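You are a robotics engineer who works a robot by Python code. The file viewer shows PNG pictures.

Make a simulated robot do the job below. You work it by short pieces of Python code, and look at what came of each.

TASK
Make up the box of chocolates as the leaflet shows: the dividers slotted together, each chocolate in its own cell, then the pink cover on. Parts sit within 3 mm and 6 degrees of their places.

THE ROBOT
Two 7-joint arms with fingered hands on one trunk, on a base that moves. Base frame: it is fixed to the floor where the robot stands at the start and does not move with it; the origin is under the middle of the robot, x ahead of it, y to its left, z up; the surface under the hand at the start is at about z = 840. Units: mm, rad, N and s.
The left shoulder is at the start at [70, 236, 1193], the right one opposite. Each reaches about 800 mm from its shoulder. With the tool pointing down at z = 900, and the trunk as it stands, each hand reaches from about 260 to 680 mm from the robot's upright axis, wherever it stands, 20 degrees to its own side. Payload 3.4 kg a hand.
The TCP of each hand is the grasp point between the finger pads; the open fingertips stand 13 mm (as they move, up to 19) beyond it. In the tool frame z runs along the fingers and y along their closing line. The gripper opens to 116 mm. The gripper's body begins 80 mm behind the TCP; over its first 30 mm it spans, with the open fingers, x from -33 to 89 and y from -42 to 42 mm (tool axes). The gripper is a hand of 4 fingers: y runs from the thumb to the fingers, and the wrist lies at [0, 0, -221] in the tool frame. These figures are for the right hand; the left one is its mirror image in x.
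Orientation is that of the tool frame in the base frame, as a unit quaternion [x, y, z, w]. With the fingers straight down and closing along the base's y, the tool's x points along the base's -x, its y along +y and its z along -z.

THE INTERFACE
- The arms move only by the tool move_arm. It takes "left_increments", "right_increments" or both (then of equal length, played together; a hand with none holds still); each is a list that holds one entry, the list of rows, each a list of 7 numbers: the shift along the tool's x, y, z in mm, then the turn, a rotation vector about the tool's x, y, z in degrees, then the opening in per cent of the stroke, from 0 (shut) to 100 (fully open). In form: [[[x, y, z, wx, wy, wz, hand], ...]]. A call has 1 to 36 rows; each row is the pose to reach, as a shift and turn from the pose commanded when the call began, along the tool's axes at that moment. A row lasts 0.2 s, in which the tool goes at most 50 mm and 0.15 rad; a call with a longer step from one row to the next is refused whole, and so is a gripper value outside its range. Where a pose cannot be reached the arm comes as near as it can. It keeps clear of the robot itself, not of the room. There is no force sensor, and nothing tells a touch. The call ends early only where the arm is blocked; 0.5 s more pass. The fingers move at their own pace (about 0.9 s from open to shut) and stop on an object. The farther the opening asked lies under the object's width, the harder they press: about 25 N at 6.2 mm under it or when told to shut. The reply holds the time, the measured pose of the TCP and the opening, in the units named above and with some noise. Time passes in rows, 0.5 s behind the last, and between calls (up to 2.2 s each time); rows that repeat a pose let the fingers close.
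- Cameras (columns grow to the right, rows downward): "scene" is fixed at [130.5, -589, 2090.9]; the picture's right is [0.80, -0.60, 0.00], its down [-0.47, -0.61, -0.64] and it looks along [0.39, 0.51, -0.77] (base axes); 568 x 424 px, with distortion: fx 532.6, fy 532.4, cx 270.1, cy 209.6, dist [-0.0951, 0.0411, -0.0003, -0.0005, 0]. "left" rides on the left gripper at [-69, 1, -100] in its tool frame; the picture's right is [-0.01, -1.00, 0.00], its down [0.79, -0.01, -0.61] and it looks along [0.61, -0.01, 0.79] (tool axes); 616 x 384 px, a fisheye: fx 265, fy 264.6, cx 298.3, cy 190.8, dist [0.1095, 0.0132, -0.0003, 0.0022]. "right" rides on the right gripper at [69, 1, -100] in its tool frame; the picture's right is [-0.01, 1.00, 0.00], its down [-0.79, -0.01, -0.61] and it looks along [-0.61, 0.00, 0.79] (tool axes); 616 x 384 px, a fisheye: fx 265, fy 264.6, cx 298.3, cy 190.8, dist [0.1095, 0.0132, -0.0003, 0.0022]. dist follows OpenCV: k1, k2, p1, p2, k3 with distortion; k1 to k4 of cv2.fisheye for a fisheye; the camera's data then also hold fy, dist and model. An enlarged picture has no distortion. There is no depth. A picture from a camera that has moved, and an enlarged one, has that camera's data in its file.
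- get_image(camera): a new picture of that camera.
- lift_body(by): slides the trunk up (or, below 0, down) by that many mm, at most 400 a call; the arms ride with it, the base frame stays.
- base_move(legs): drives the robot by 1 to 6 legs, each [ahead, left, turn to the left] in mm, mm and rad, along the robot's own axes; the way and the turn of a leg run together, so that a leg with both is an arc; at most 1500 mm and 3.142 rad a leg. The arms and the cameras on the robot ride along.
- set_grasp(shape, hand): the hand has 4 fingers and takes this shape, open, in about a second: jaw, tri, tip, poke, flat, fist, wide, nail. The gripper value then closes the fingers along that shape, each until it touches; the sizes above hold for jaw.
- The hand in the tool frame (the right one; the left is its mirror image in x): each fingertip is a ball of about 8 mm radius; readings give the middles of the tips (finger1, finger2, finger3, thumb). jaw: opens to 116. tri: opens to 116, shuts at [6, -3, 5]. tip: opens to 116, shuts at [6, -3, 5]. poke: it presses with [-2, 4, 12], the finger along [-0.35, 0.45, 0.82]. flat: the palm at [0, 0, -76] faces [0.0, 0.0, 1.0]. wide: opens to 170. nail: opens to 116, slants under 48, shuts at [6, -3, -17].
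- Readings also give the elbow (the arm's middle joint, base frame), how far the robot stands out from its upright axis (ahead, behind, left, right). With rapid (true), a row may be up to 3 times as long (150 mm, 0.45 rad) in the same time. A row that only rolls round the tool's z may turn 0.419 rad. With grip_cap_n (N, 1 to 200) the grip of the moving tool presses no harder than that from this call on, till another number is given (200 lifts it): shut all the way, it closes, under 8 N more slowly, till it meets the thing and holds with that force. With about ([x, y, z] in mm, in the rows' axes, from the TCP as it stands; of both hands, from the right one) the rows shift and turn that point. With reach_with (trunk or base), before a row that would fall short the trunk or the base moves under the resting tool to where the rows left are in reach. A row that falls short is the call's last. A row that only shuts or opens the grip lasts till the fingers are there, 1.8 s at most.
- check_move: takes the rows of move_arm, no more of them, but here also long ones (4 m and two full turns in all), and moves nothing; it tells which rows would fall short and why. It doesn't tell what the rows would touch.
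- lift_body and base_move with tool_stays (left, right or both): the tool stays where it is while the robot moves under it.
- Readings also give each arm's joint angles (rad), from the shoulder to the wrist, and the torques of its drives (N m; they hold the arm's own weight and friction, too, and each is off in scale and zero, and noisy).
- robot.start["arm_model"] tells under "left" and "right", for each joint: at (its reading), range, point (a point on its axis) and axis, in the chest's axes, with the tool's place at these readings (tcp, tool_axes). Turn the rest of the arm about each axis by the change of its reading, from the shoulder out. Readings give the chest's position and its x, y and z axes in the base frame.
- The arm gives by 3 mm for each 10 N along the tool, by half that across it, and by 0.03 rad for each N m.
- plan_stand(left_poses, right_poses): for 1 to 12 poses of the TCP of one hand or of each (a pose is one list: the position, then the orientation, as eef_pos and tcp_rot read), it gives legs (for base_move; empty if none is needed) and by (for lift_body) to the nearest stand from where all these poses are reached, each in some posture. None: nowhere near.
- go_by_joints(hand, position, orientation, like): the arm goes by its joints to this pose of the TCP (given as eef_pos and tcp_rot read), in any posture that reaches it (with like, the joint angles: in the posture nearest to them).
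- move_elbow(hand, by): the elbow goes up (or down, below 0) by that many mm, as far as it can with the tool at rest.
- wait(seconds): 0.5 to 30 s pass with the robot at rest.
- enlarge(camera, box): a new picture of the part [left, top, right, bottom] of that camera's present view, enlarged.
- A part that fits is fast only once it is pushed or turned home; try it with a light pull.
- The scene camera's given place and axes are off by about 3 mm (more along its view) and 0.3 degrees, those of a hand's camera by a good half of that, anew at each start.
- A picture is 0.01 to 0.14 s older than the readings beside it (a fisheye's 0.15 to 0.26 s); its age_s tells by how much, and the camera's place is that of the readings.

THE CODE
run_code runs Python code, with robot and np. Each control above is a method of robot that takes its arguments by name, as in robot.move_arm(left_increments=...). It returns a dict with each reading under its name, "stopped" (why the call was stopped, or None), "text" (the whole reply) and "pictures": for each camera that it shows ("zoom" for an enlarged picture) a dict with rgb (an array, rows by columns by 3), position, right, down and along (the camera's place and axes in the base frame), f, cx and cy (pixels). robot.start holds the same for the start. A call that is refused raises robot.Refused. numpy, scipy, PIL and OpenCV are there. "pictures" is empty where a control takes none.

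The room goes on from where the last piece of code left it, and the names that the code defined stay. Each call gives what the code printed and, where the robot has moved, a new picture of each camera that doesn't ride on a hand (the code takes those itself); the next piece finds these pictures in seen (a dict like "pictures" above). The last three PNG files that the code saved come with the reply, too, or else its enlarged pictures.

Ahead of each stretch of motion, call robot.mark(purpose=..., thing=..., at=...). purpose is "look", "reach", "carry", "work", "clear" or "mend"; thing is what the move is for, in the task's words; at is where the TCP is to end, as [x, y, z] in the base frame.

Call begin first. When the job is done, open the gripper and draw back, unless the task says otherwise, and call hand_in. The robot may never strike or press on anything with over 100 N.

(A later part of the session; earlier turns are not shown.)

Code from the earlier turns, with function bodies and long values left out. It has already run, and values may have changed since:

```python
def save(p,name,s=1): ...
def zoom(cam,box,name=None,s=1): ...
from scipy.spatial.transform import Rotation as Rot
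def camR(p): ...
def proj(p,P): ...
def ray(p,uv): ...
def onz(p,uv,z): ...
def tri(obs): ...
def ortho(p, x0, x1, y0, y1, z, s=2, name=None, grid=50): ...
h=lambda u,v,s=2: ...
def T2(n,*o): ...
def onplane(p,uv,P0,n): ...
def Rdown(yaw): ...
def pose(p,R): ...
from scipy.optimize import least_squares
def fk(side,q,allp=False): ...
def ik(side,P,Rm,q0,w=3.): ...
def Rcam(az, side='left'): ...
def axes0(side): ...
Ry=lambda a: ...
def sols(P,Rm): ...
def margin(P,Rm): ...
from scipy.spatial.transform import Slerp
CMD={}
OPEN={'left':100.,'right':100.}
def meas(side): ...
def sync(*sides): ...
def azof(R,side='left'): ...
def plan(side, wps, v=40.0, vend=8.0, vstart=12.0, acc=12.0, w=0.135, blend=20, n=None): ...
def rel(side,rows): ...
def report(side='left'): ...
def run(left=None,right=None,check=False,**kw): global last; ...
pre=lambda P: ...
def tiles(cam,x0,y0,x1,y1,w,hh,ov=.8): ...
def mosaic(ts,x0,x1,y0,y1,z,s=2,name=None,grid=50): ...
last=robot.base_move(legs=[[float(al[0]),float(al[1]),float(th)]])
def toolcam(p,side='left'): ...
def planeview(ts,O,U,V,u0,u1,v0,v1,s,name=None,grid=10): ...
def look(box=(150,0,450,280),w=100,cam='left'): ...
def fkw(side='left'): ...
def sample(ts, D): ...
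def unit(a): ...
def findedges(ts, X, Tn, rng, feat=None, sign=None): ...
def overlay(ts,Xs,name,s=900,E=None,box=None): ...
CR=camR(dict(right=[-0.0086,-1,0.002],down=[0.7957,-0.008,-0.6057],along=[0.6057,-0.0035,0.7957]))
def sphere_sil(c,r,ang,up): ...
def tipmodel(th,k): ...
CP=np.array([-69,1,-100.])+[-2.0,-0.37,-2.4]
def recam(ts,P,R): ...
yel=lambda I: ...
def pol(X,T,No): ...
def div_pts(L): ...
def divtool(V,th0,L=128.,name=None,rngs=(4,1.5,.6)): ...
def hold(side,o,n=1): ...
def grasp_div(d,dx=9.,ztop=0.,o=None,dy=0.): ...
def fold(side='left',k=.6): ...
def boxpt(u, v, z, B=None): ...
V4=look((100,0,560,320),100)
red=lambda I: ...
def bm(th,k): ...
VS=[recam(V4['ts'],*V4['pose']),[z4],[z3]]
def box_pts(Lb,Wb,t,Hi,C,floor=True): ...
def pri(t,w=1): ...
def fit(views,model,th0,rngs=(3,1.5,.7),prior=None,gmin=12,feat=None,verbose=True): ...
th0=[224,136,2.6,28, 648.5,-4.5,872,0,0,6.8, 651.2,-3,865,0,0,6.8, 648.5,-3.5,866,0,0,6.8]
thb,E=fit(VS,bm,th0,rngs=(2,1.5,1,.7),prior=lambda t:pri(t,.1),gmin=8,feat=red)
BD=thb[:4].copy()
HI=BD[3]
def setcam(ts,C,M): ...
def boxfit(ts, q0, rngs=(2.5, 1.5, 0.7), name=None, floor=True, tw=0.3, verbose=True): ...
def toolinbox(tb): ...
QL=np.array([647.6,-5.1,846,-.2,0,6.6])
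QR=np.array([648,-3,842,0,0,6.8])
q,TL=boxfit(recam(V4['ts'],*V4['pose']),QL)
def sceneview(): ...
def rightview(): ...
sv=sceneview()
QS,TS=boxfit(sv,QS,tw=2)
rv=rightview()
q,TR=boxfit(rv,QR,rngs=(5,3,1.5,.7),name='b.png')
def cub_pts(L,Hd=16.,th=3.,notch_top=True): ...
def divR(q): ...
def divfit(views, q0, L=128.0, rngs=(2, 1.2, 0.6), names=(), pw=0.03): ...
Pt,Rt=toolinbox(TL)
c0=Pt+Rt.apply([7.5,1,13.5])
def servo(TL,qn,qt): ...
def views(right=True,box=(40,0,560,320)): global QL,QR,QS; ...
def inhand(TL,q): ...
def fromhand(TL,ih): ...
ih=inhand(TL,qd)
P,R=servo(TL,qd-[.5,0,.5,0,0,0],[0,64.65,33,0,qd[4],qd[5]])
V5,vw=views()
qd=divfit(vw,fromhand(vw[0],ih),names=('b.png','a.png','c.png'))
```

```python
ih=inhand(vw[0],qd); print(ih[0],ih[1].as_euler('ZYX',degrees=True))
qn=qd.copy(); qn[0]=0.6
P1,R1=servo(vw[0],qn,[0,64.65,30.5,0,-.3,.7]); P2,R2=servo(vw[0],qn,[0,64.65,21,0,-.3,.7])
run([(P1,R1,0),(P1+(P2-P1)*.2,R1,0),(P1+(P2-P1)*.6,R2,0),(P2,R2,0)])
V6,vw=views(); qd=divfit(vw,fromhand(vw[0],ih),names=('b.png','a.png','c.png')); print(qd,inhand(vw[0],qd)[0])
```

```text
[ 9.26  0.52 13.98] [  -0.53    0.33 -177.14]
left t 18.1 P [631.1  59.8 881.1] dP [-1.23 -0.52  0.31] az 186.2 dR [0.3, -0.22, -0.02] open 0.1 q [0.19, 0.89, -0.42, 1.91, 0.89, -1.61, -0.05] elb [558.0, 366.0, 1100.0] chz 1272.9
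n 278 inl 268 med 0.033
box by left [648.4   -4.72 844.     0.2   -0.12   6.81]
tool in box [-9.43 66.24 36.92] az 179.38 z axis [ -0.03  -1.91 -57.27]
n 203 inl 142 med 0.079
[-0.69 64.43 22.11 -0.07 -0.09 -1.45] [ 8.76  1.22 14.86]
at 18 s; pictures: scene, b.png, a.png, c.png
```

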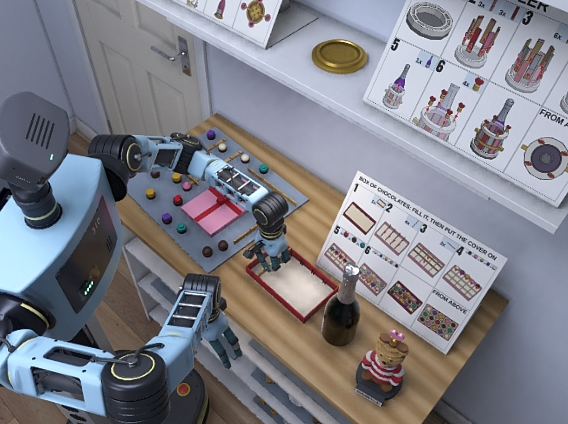

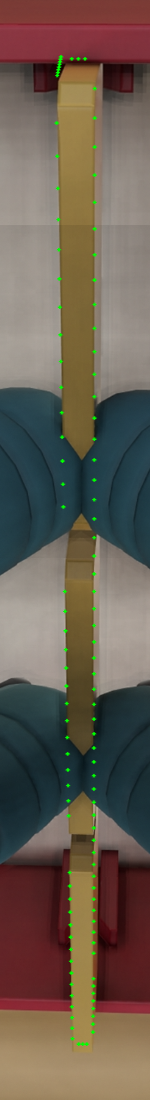

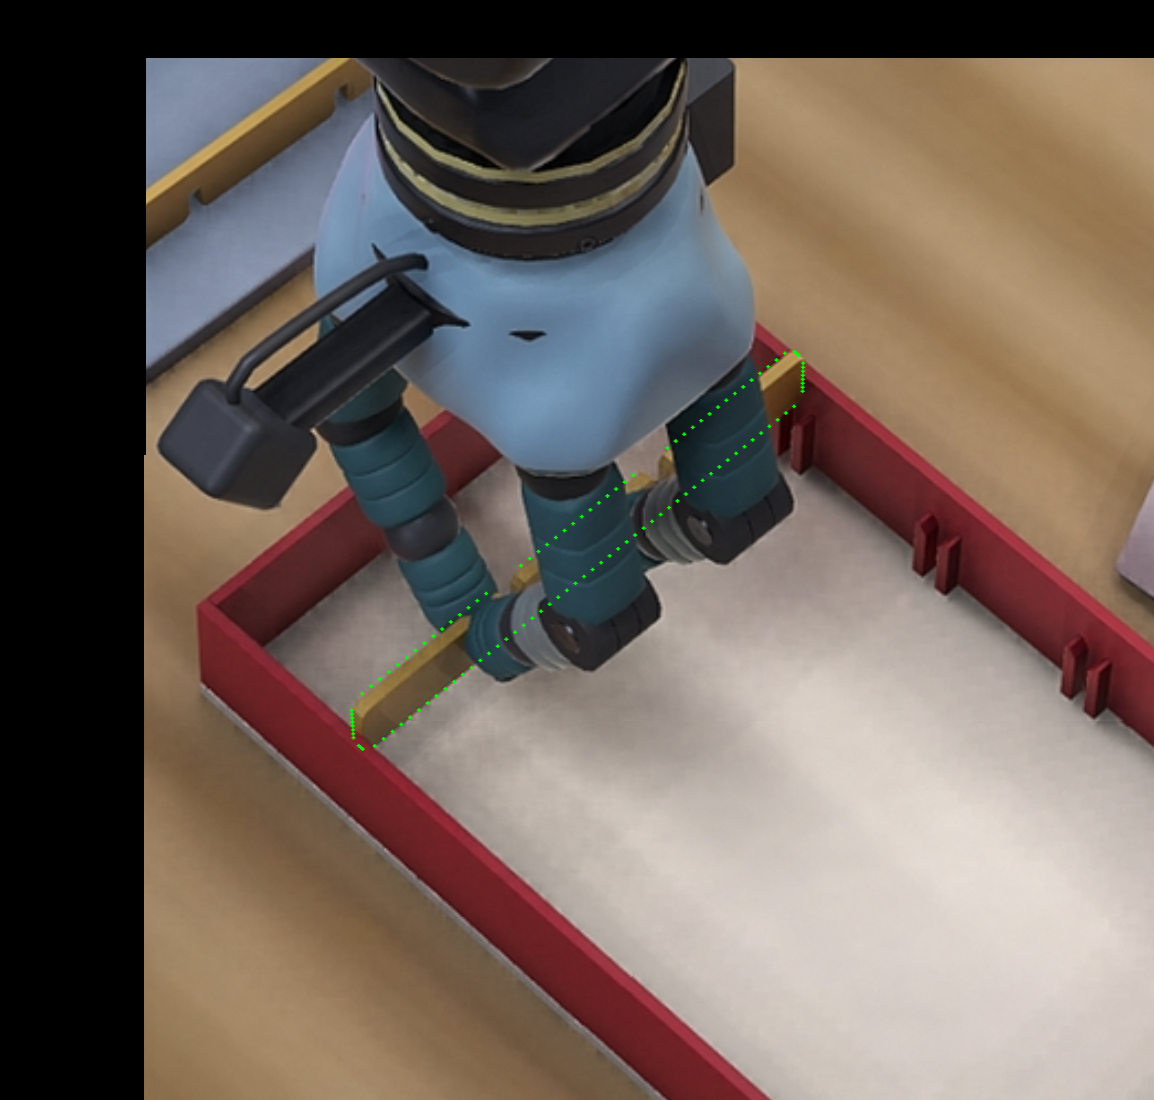

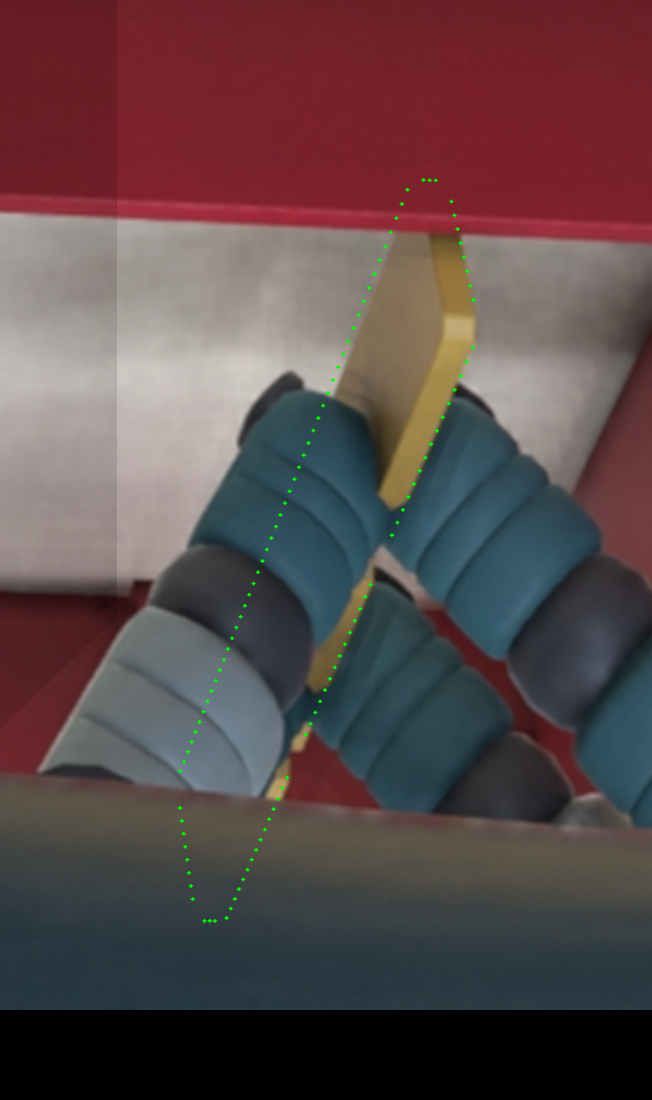

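```python
print(QS,QR)
q,TL=boxfit(recam(V6['ts'],*V6['pose']),QL,rngs=(3,1.5,.7,.5),name='a.png'); print(q,toolinbox(TL)[0])
planeview(vw[1],[0,63.15,0],[1,0,0],[0,0,-1],-80,80,-55,5,8,'b.png',10)
print(last['left_joint torques'],last['left_fingertips'])
```

```text
[646.13  -5.49 842.06  -0.09   0.14   6.85] [649.35  -3.09 842.06  -0.16   0.27   6.81]
n 276 inl 270 med 0.032
[648.41  -4.72 843.99   0.2   -0.12   6.82] [-9.43 66.23 36.92]
[5.69, 5.26, 3.58, 2.56, 0.15, 0.04, 0.09] [[-18.7, 6.3, 3.4], [19.2, 6.7, 3.7], [18.5, -6.2, 3.3], [-19.4, -5.7, 3.9]]
at 18 s; pictures: a.png, b.png
```

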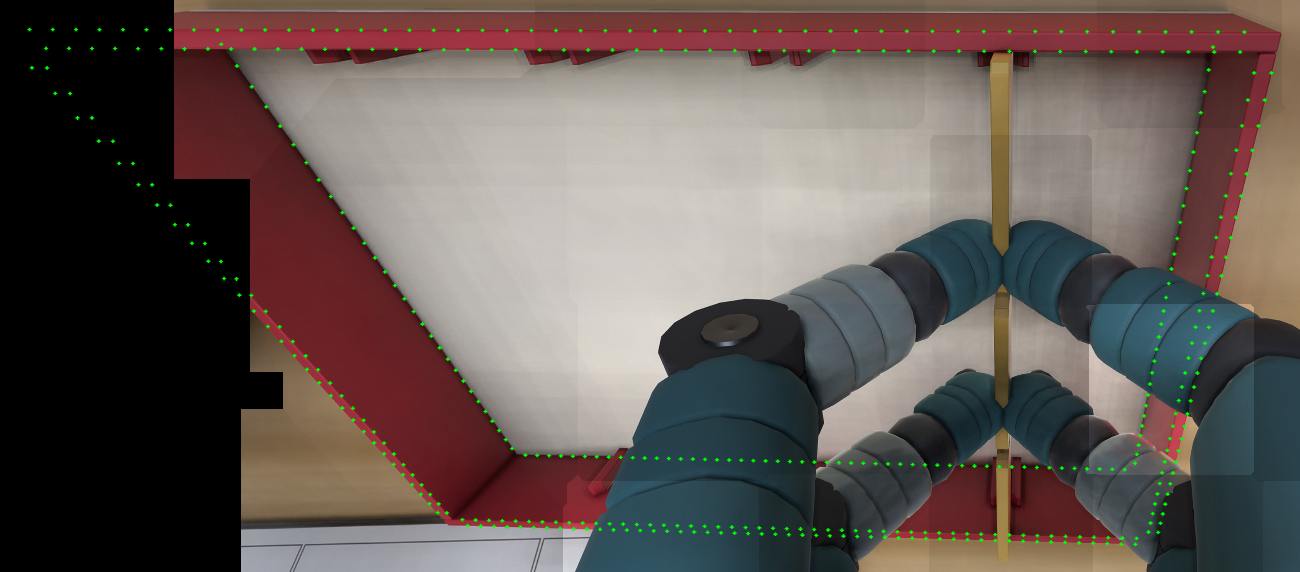

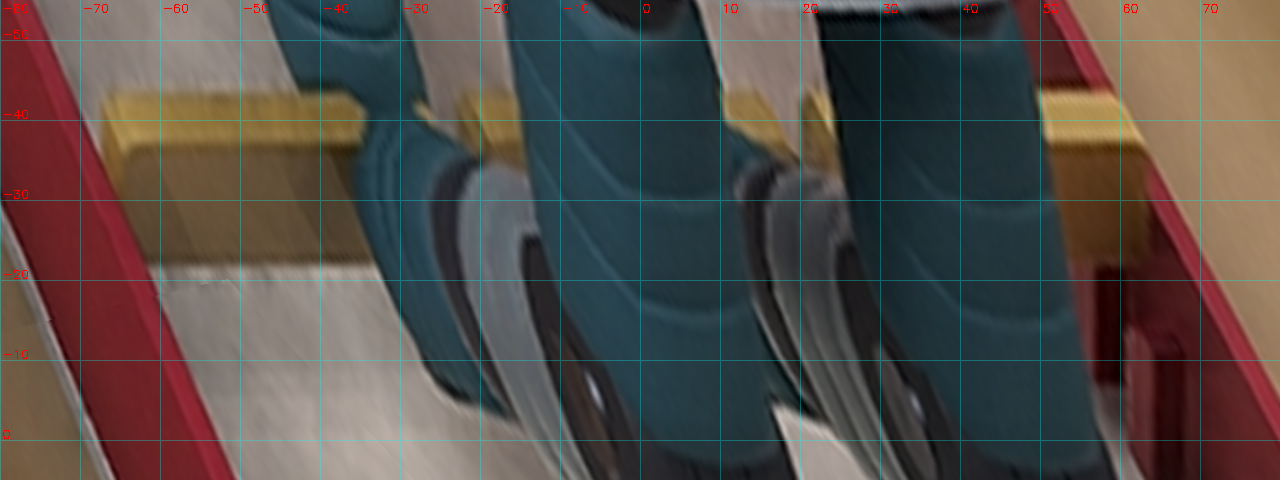

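```python
def boxmove(du,dv,dw): return CMD['left'][0]+Rot.from_euler('z',6.75,degrees=True).apply([du,dv,dw])
robot.mark(purpose='work',thing='short divider',at=boxmove(0,0,-23).tolist())
run(plan('left',[(boxmove(.4,.2,-23.8),None,0)],v=7,vstart=4,vend=3,acc=3))
V7,vw=views(False); qd=divfit(vw,fromhand(vw[0],ih),names=('a.png',)); print(qd,inhand(vw[0],qd)[0])
planeview(vw[1],[0,63.15,0],[1,0,0],[0,0,-1],-80,80,-40,10,8,'b.png',10)
print(last['left_joint torques'],last['left_fingertips'],QS)
```

```text
left t 19.2 P [630.6  59.9 859.1] dP [-2.1  -0.67  2.11] az 186.2 dR [0.18, -0.23, -0.02] open 0.1 q [0.17, 0.87, -0.45, 1.86, 0.86, -1.55, -0.07] elb [554.0, 365.0, 1098.0] chz 1273.0
n 240 inl 224 med 0.041
box by left [647.11  -4.59 844.28   0.1   -0.16   6.81]
tool in box [-8.7  66.02 14.75] az 179.39 z axis [ -0.06  -1.93 -57.27]
n 121 inl 112 med 0.019
[ 0.09 64.18 -0.57 -0.16 -0.08 -1.61] [ 8.82  1.23 15.36]
[5.49, 4.81, 2.69, 2.11, 0.02, 0.05, 0.08] [[-18.7, 6.3, 3.4], [19.2, 6.7, 3.7], [18.5, -6.2, 3.3], [-19.4, -5.7, 3.9]] [645.82  -4.89 842.05  -0.11   0.14   6.84]
at 19 s; pictures: scene, a.png, b.png
```

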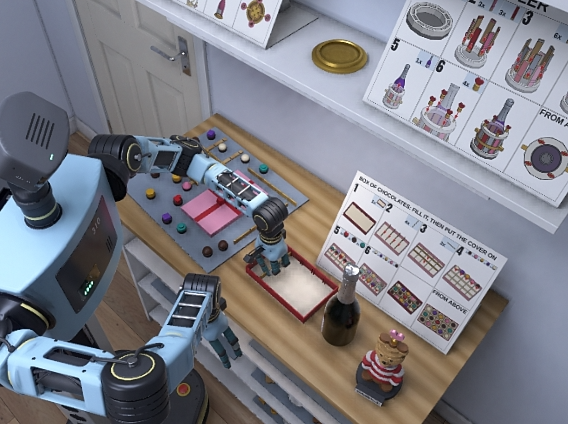

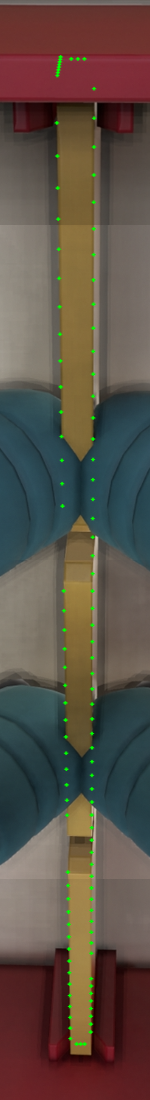

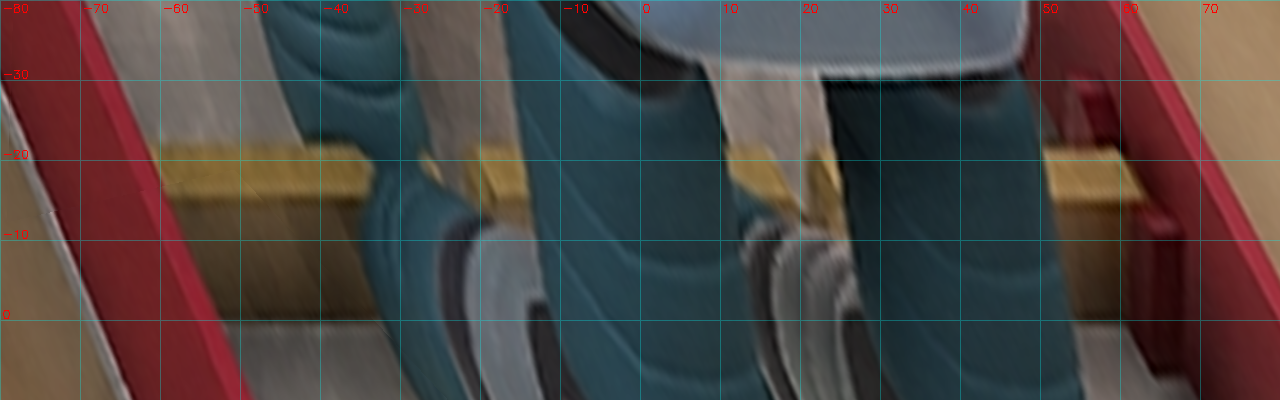

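```python
def release_rows(o,up=2.):
    P,R=CMD['left']; return [(P+[0,0,up*.7],R,o),(P+[0,0,up],R,o)]
def leave_to(o,tgt,Rt,o2,zc=915,up=2.,rise=30,thing='',at=None):
    rows=release_rows(o,up); keep=CMD['left'],OPEN['left']; CMD['left']=rows[-1][:2]; OPEN['left']=o
    P,R=CMD['left']; tgt=np.array(tgt,float); d=unit((tgt-P)*[1,1,0]); sl=Slerp([0,1],Rot.concatenate([R,Rt]))
    A=P+d*25; A[2]=zc; B=tgt-d*30; B[2]=max(zc,tgt[2])
    rows+=plan('left',[(P+[0,0,rise],R,o),(A,sl(.06),o),(B,sl(.95),o2),(tgt,Rt,o2)],vstart=7,vend=6,blend=14)
    CMD['left'],OPEN['left']=keep; return rows
robot.mark(purpose='reach',thing='short divider',at=[706,510,865])
rows=leave_to(14,[706.2,510.2,890],Rcam(275.4),14); print(len(rows)); run(rows)
V8=look((230,0,370,280),100); d=divtool(V8,[9,0,25,0],name='a.png'); print(d,V8['pose'][0]+V8['pose'][1].apply(d[:3]))
zoom('scene',[245,232,345,327],'b.png',2)
```

```text
19
left t 23.5 P [706.9 510.9 889.4] dP [ 0.7  0.7 -0.6] az 275.1 dR [-0.25, 0.07, -0.29] open 18.7 q [-0.86, 0.59, 1.12, 1.6, 1.0, -1.58, 0.16] elb [397.0, 513.0, 1125.0] chz 1272.5
n 81 inl 79 med 0.006
[ 8.8  -0.63 24.   -0.46] [705.46 519.51 865.36]
at 24 s; pictures: scene, a.png, b.png
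```

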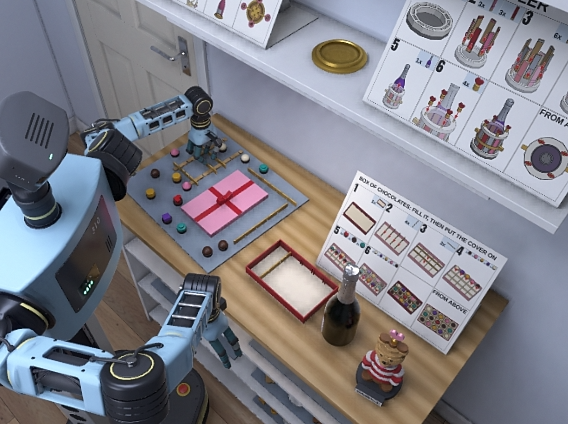

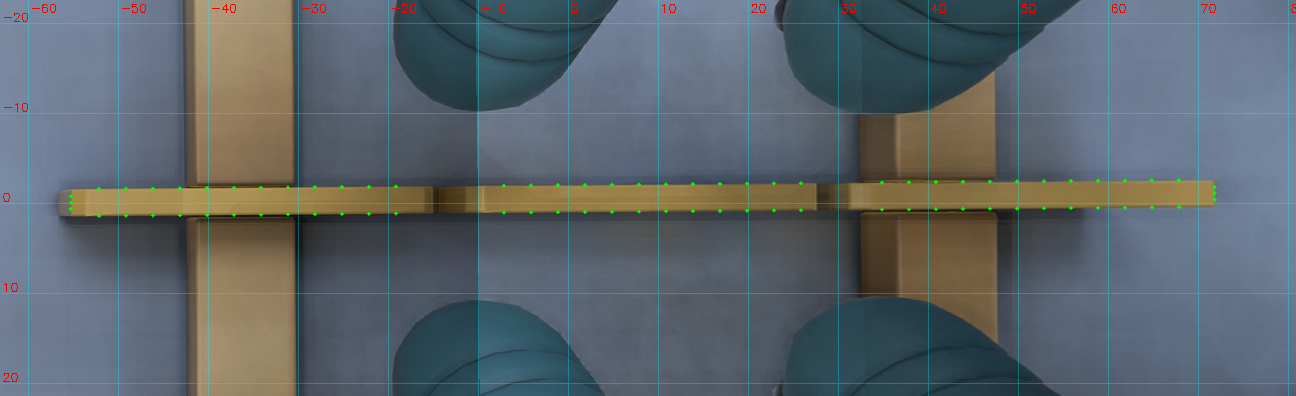

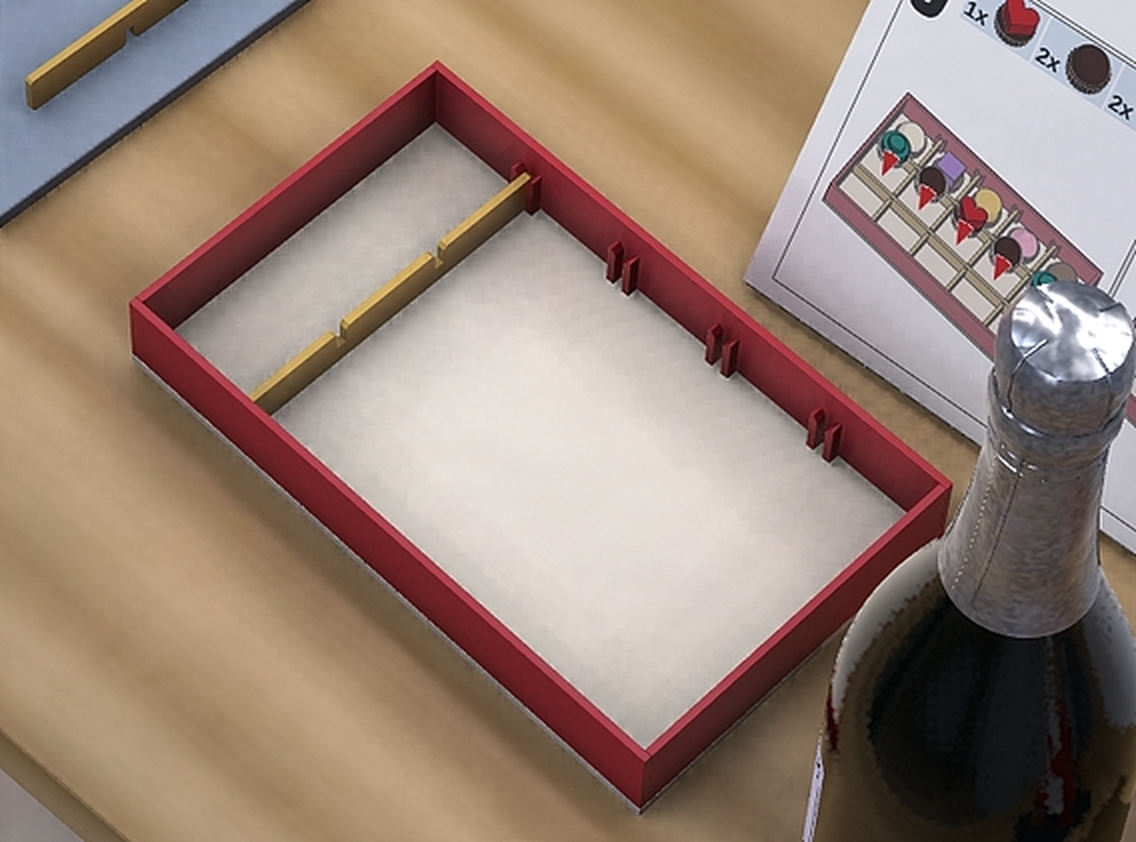

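```python
BOX=np.array([648.8,-3.5,6.75]); FL=845.
QL=np.array([647.3,-4.3,845,0,-.1,6.75])
def carry_rows(tgt,Rt,zc=915,rise=26,o=0,vstart=6):
    P,R=CMD['left']; tgt=np.array(tgt,float); d=unit((tgt-P)*[1,1,0]); sl=Slerp([0,1],Rot.concatenate([R,Rt]))
    A=P+d*25; A[2]=zc; B=tgt-d*30; B[2]=max(zc,tgt[2])
    return plan('left',[(P+[0,0,rise],R,o),(A,sl(.04),o),(B,sl(.96),o),(tgt,Rt,o)],vstart=vstart,vend=5,blend=14)
def pick_div(d,**k):
    run(grasp_div(d,**k)+[]); run(hold('left',0))
def pick_div(d,**k):
    rows=grasp_div(d,**k); P,R,o=rows[-1]; run(rows+[(P,R,o),(P,R,0)])
pick_div(d,ztop=-.5,dy=.3); print(last['left_fingertips'])
robot.mark(purpose='carry',thing='short divider',at=boxpt(-9,21.5,860).tolist())
run(carry_rows(boxpt(-9,22,FL+49),Rcam(186.6),zc=920))
V9,vw=views(); ih0=(np.array([9,.5,14.]),Rot.from_euler('ZYX',[0,0,180],degrees=True))
qd=divfit(vw,fromhand(vw[0],ih0),names=('b.png','a.png','c.png')); print(qd,inhand(vw[0],qd)[0])
```

```text
left t 26.4 P [705.5 508.6 866.4] dP [ 0.13 -1.32  0.9 ] az 275.5 dR [-0.25, 0.07, -0.35] open 2.0 q [-0.83, 0.58, 1.06, 1.56, 0.97, -1.53, 0.16] elb [398.0, 505.0, 1118.0] chz 1272.5
[[-19.3, 7.0, 4.2], [19.1, 6.8, 3.1], [18.8, -5.4, 3.0], [-18.8, -5.9, 2.9]]
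left t 30.4 P [635.8  17.7 895.1] dP [-1.48  0.41  1.1 ] az 186.7 dR [0.12, -0.11, 0.05] open 1.9 q [0.4, 0.77, -0.53, 1.78, 0.85, -1.72, -0.04] elb [564.0, 316.0, 1091.0] chz 1273.9
n 279 inl 273 med 0.042
box by left [647.64  -5.66 845.18   0.03  -0.17   6.76]
tool in box [-8.86 24.6  49.94] az 179.89 z axis [ -0.05   0.1  -57.3 ]
n 163 inl 141 med 0.033
[ 1.95 24.02 33.13  0.17 -0.53  0.57] [10.82  0.58 16.81]
at 30 s; pictures: scene, b.png, a.png, c.png
```

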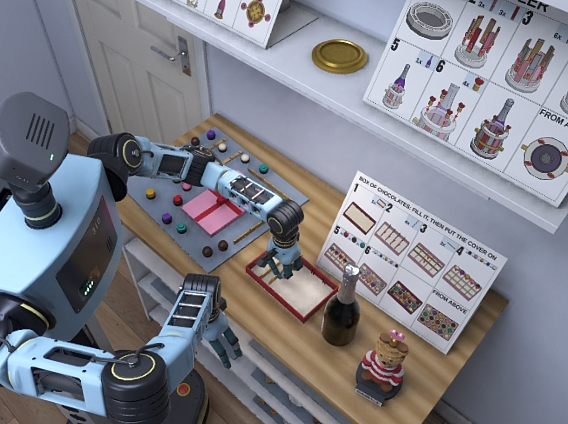

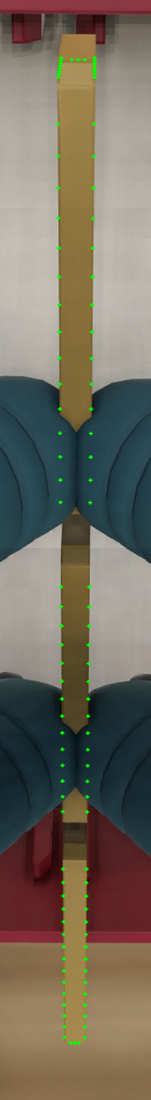

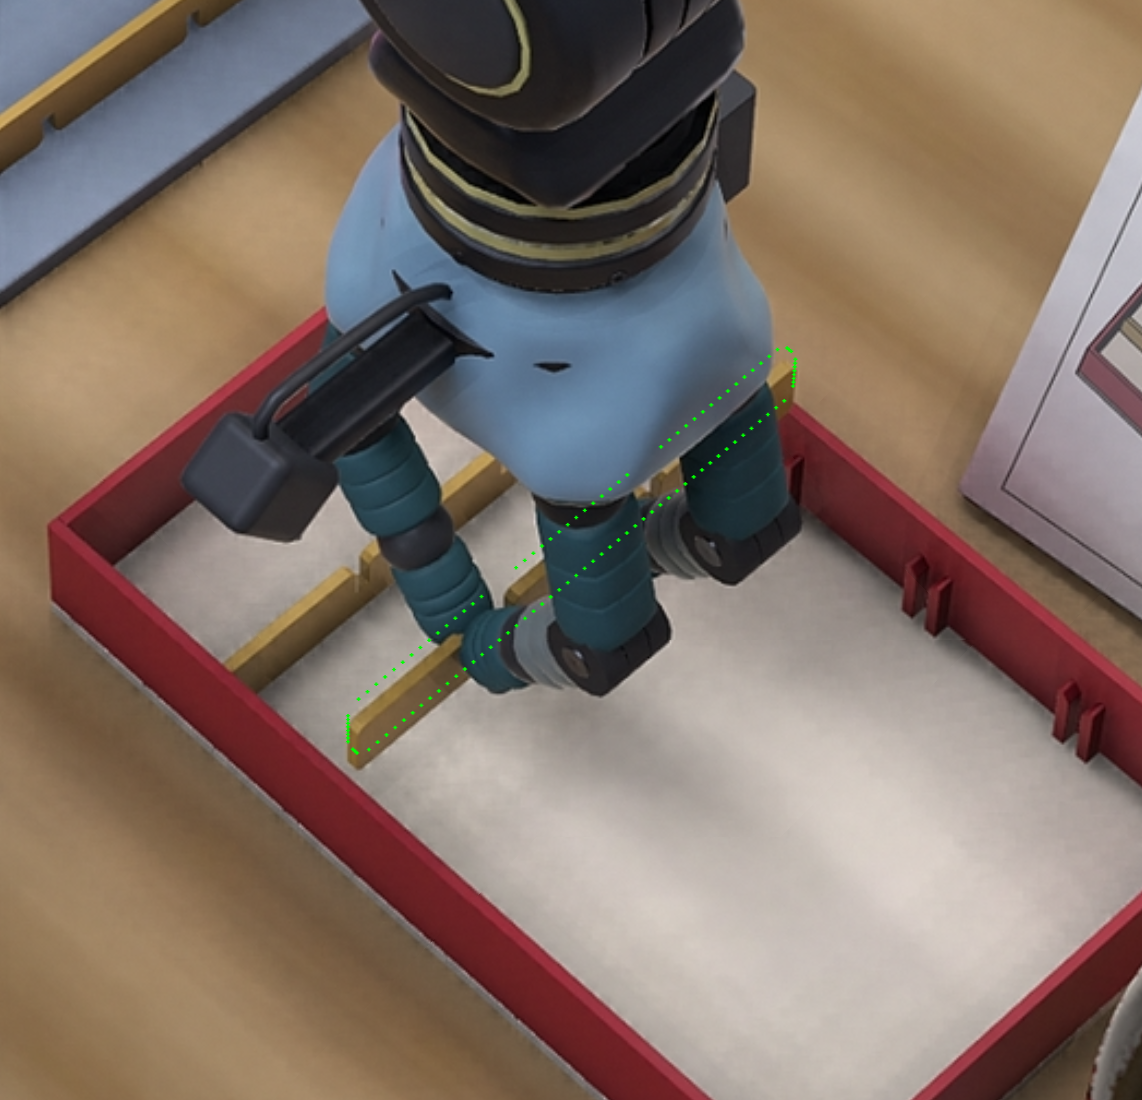

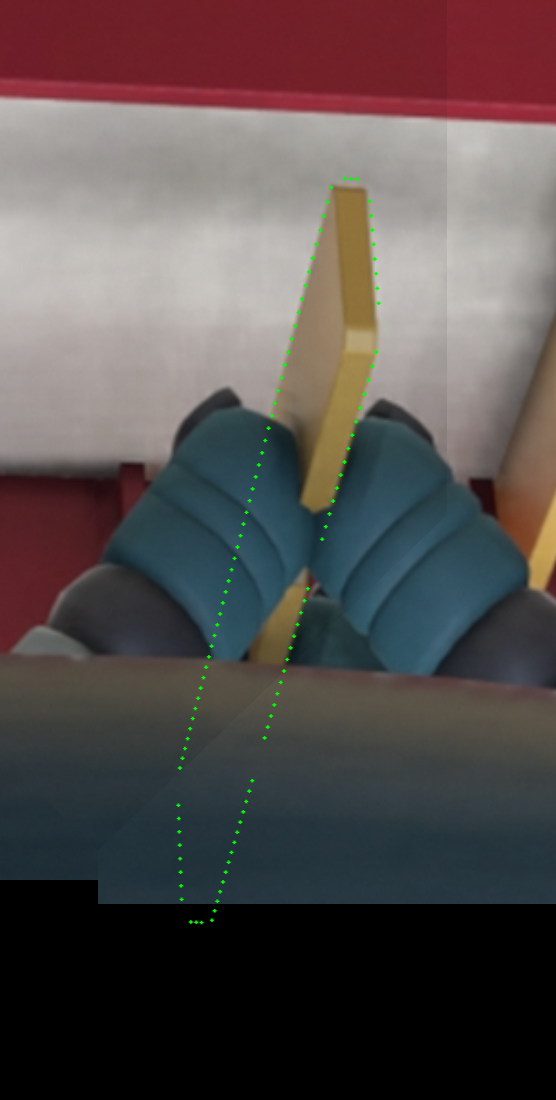

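```python
print(QS,QR)
q,TS=boxfit(sceneview(),QS,rngs=(2,1,.7),tw=2,name='a.png'); print(q)
q,TR=boxfit(rightview(),QR,rngs=(2,1,.7),name='b.png'); print(q)
planeview(TS,[0,22.5,0],[1,0,0],[0,0,-1],-80,80,-60,0,8,'c.png',10)
```

```text
[645.91  -4.83 842.04  -0.1    0.11   6.82] [649.09  -2.54 841.95  -0.09   0.26   6.84]
n 294 inl 293 med 0.048
[645.92  -4.8  842.    -0.08   0.11   6.84]
n 313 inl 310 med 0.035
[649.08  -2.54 841.96  -0.09   0.26   6.84]
at 30 s; pictures: a.png, b.png, c.png
```

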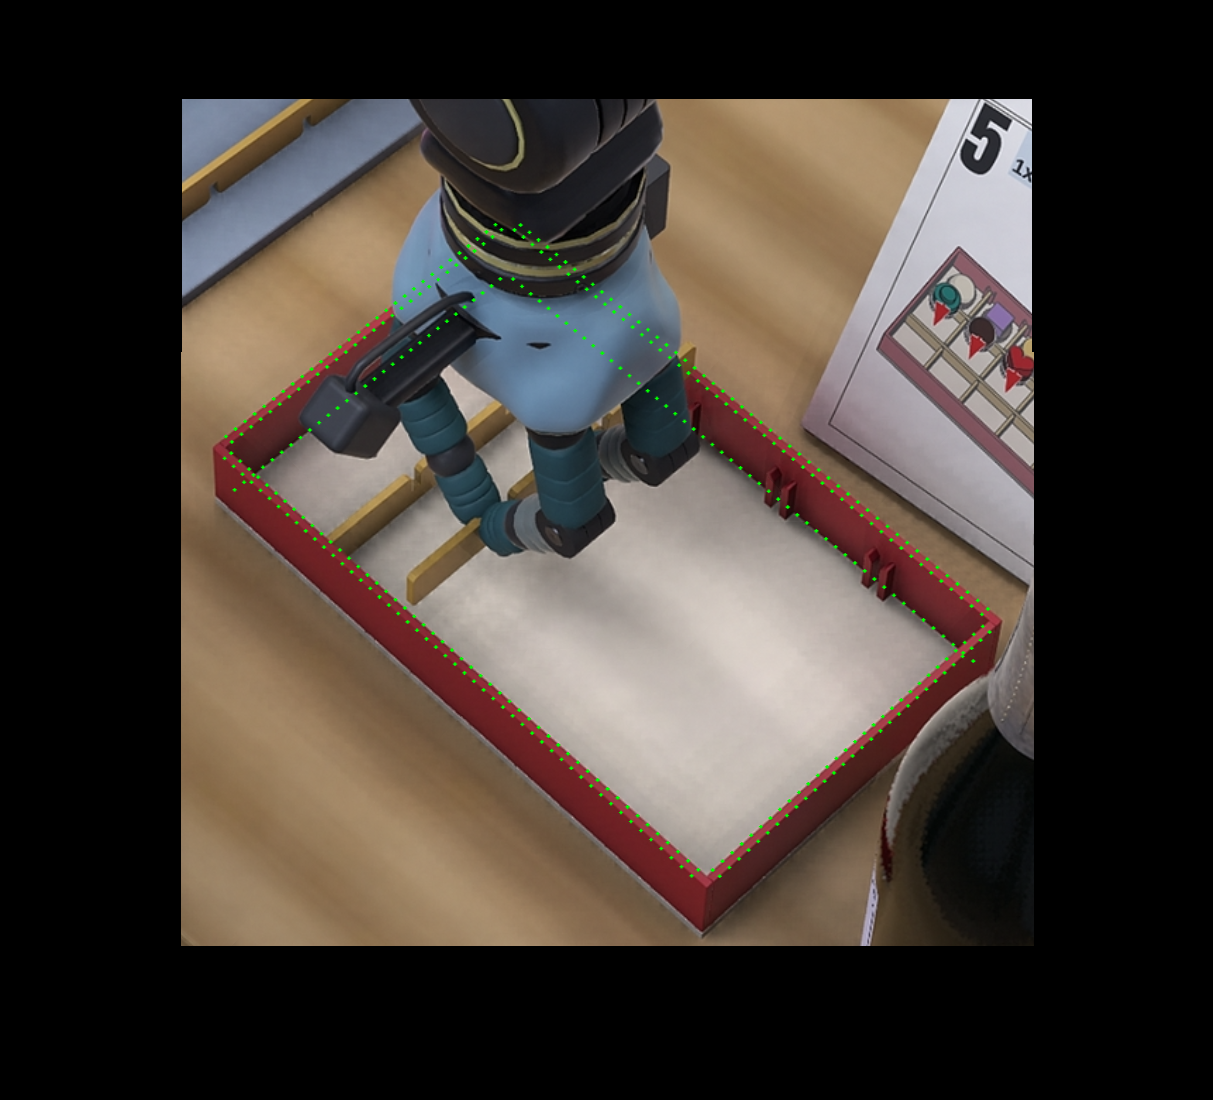

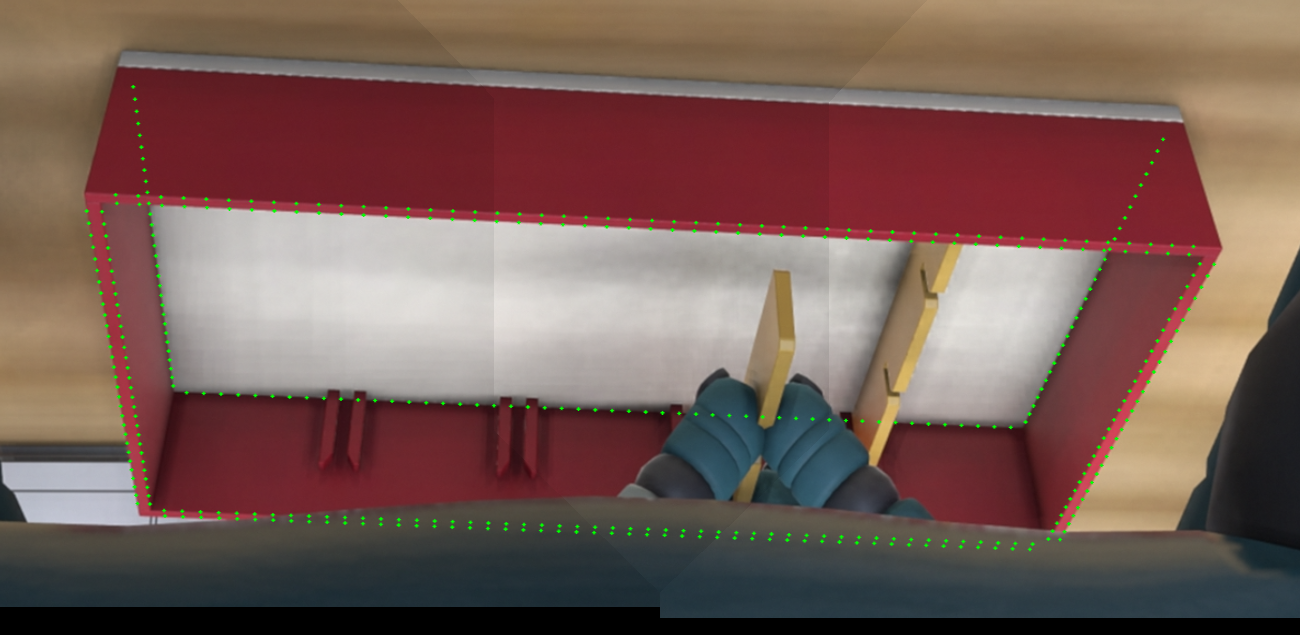

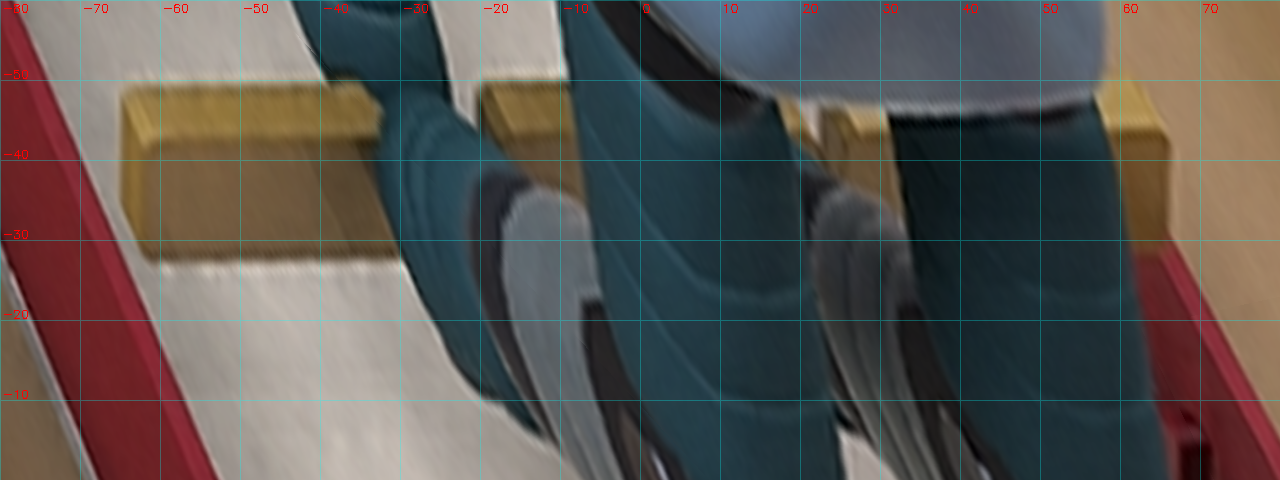

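```python
V9,vw=views(); qd=divfit(vw,fromhand(vw[0],ih0),names=('b.png','a.png','c.png')); print(qd,inhand(vw[0],qd)[0]); print(V9['p']['age_s'],V9['p']['position'],V9['pose'][0]+V9['pose'][1].apply([-69,1,-100]))
```

```text
n 280 inl 274 med 0.042
box by left [647.64  -5.65 845.18   0.03  -0.17   6.76]
tool in box [-8.86 24.59 49.95] az 179.89 z axis [ -0.05   0.1  -57.3 ]
n 163 inl 142 med 0.034
[ 1.92 24.01 33.14  0.17 -0.55  0.54] [10.8   0.59 16.8 ]
0.2 [567.    9.6 995.8] [567.19   8.5  994.95]
at 30 s; pictures: b.png, a.png, c.png
```

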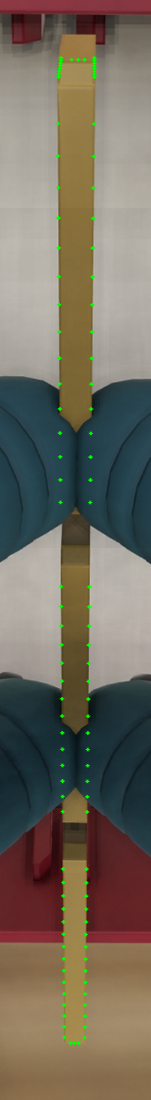

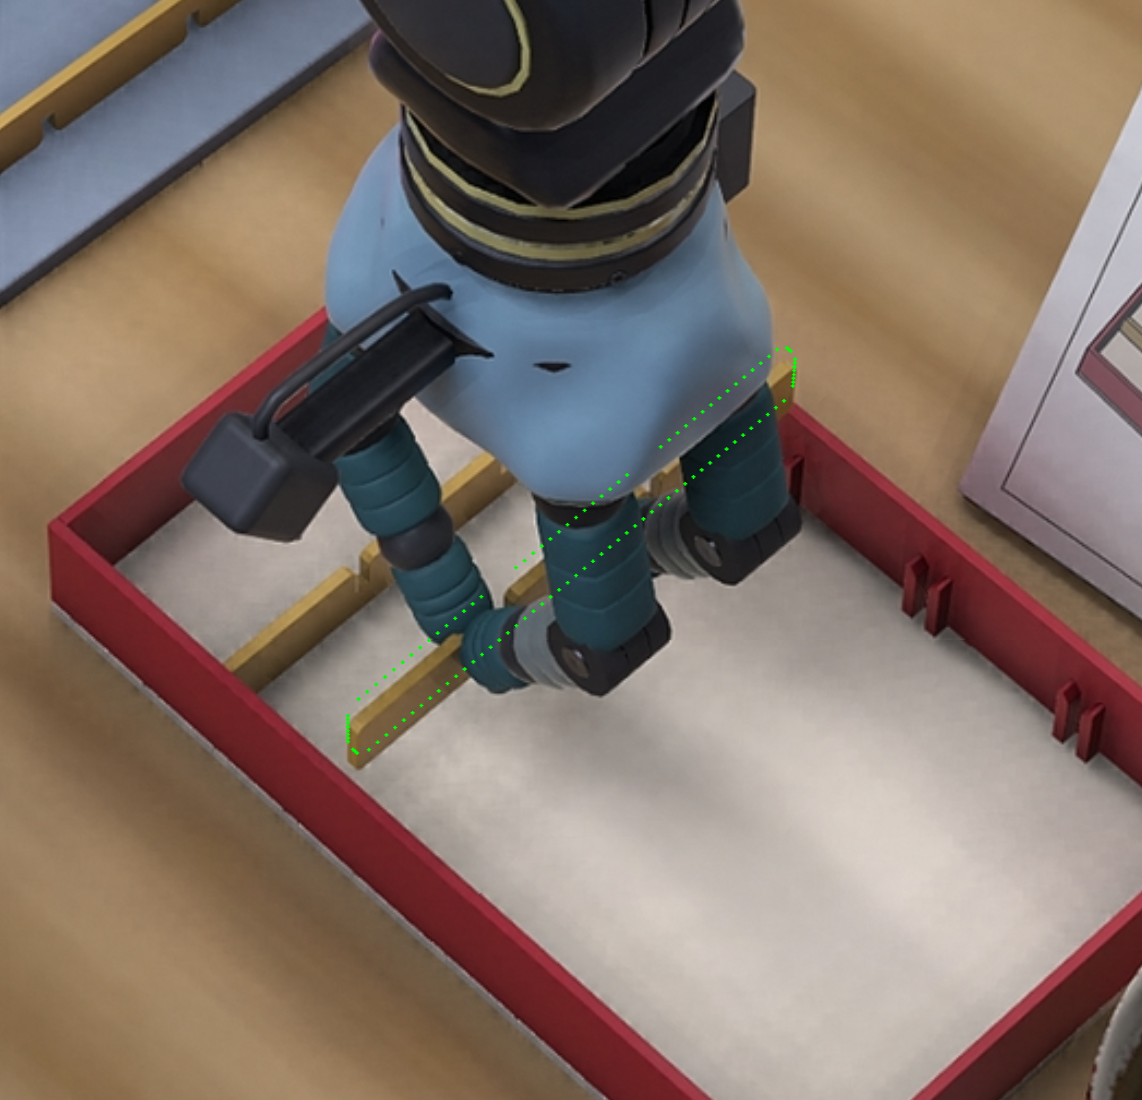

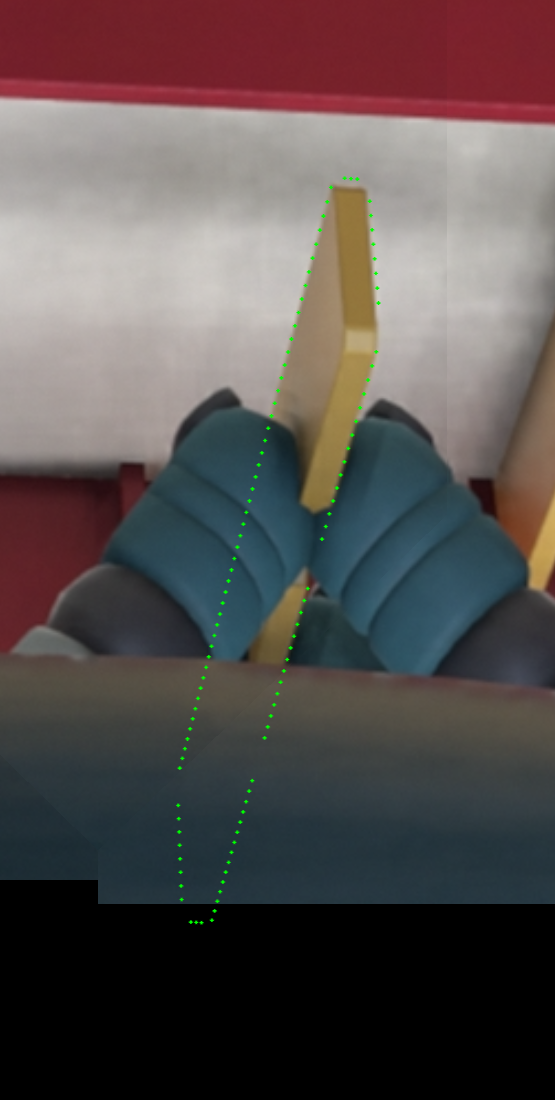

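```python
def settle():
    global last
    last=robot.wait(seconds=0.5)
settle(); report()
V9,vw=views(); qd=divfit(vw,fromhand(vw[0],ih0),names=('b.png','a.png','c.png')); print(qd,inhand(vw[0],qd)[0])
```

```text
left t 30.9 P [635.6  17.8 895.1] dP [-1.68  0.51  1.1 ] az 186.7 dR [0.01, -0.11, 0.05] open 1.9 q [0.4, 0.77, -0.53, 1.78, 0.85, -1.72, -0.04] elb [565.0, 316.0, 1092.0] chz 1273.9
n 283 inl 275 med 0.041
box by left [647.97  -3.29 847.11   0.19  -0.03   6.76]
tool in box [-9.75 22.55 47.93] az 179.89 z axis [  0.06  -0.19 -57.3 ]
n 200 inl 178 med 0.039
[-0.26 21.88 31.97  0.16 -0.17  0.22] [ 9.48  0.61 15.97]
at 31 s; pictures: scene, b.png, a.png, c.png
```

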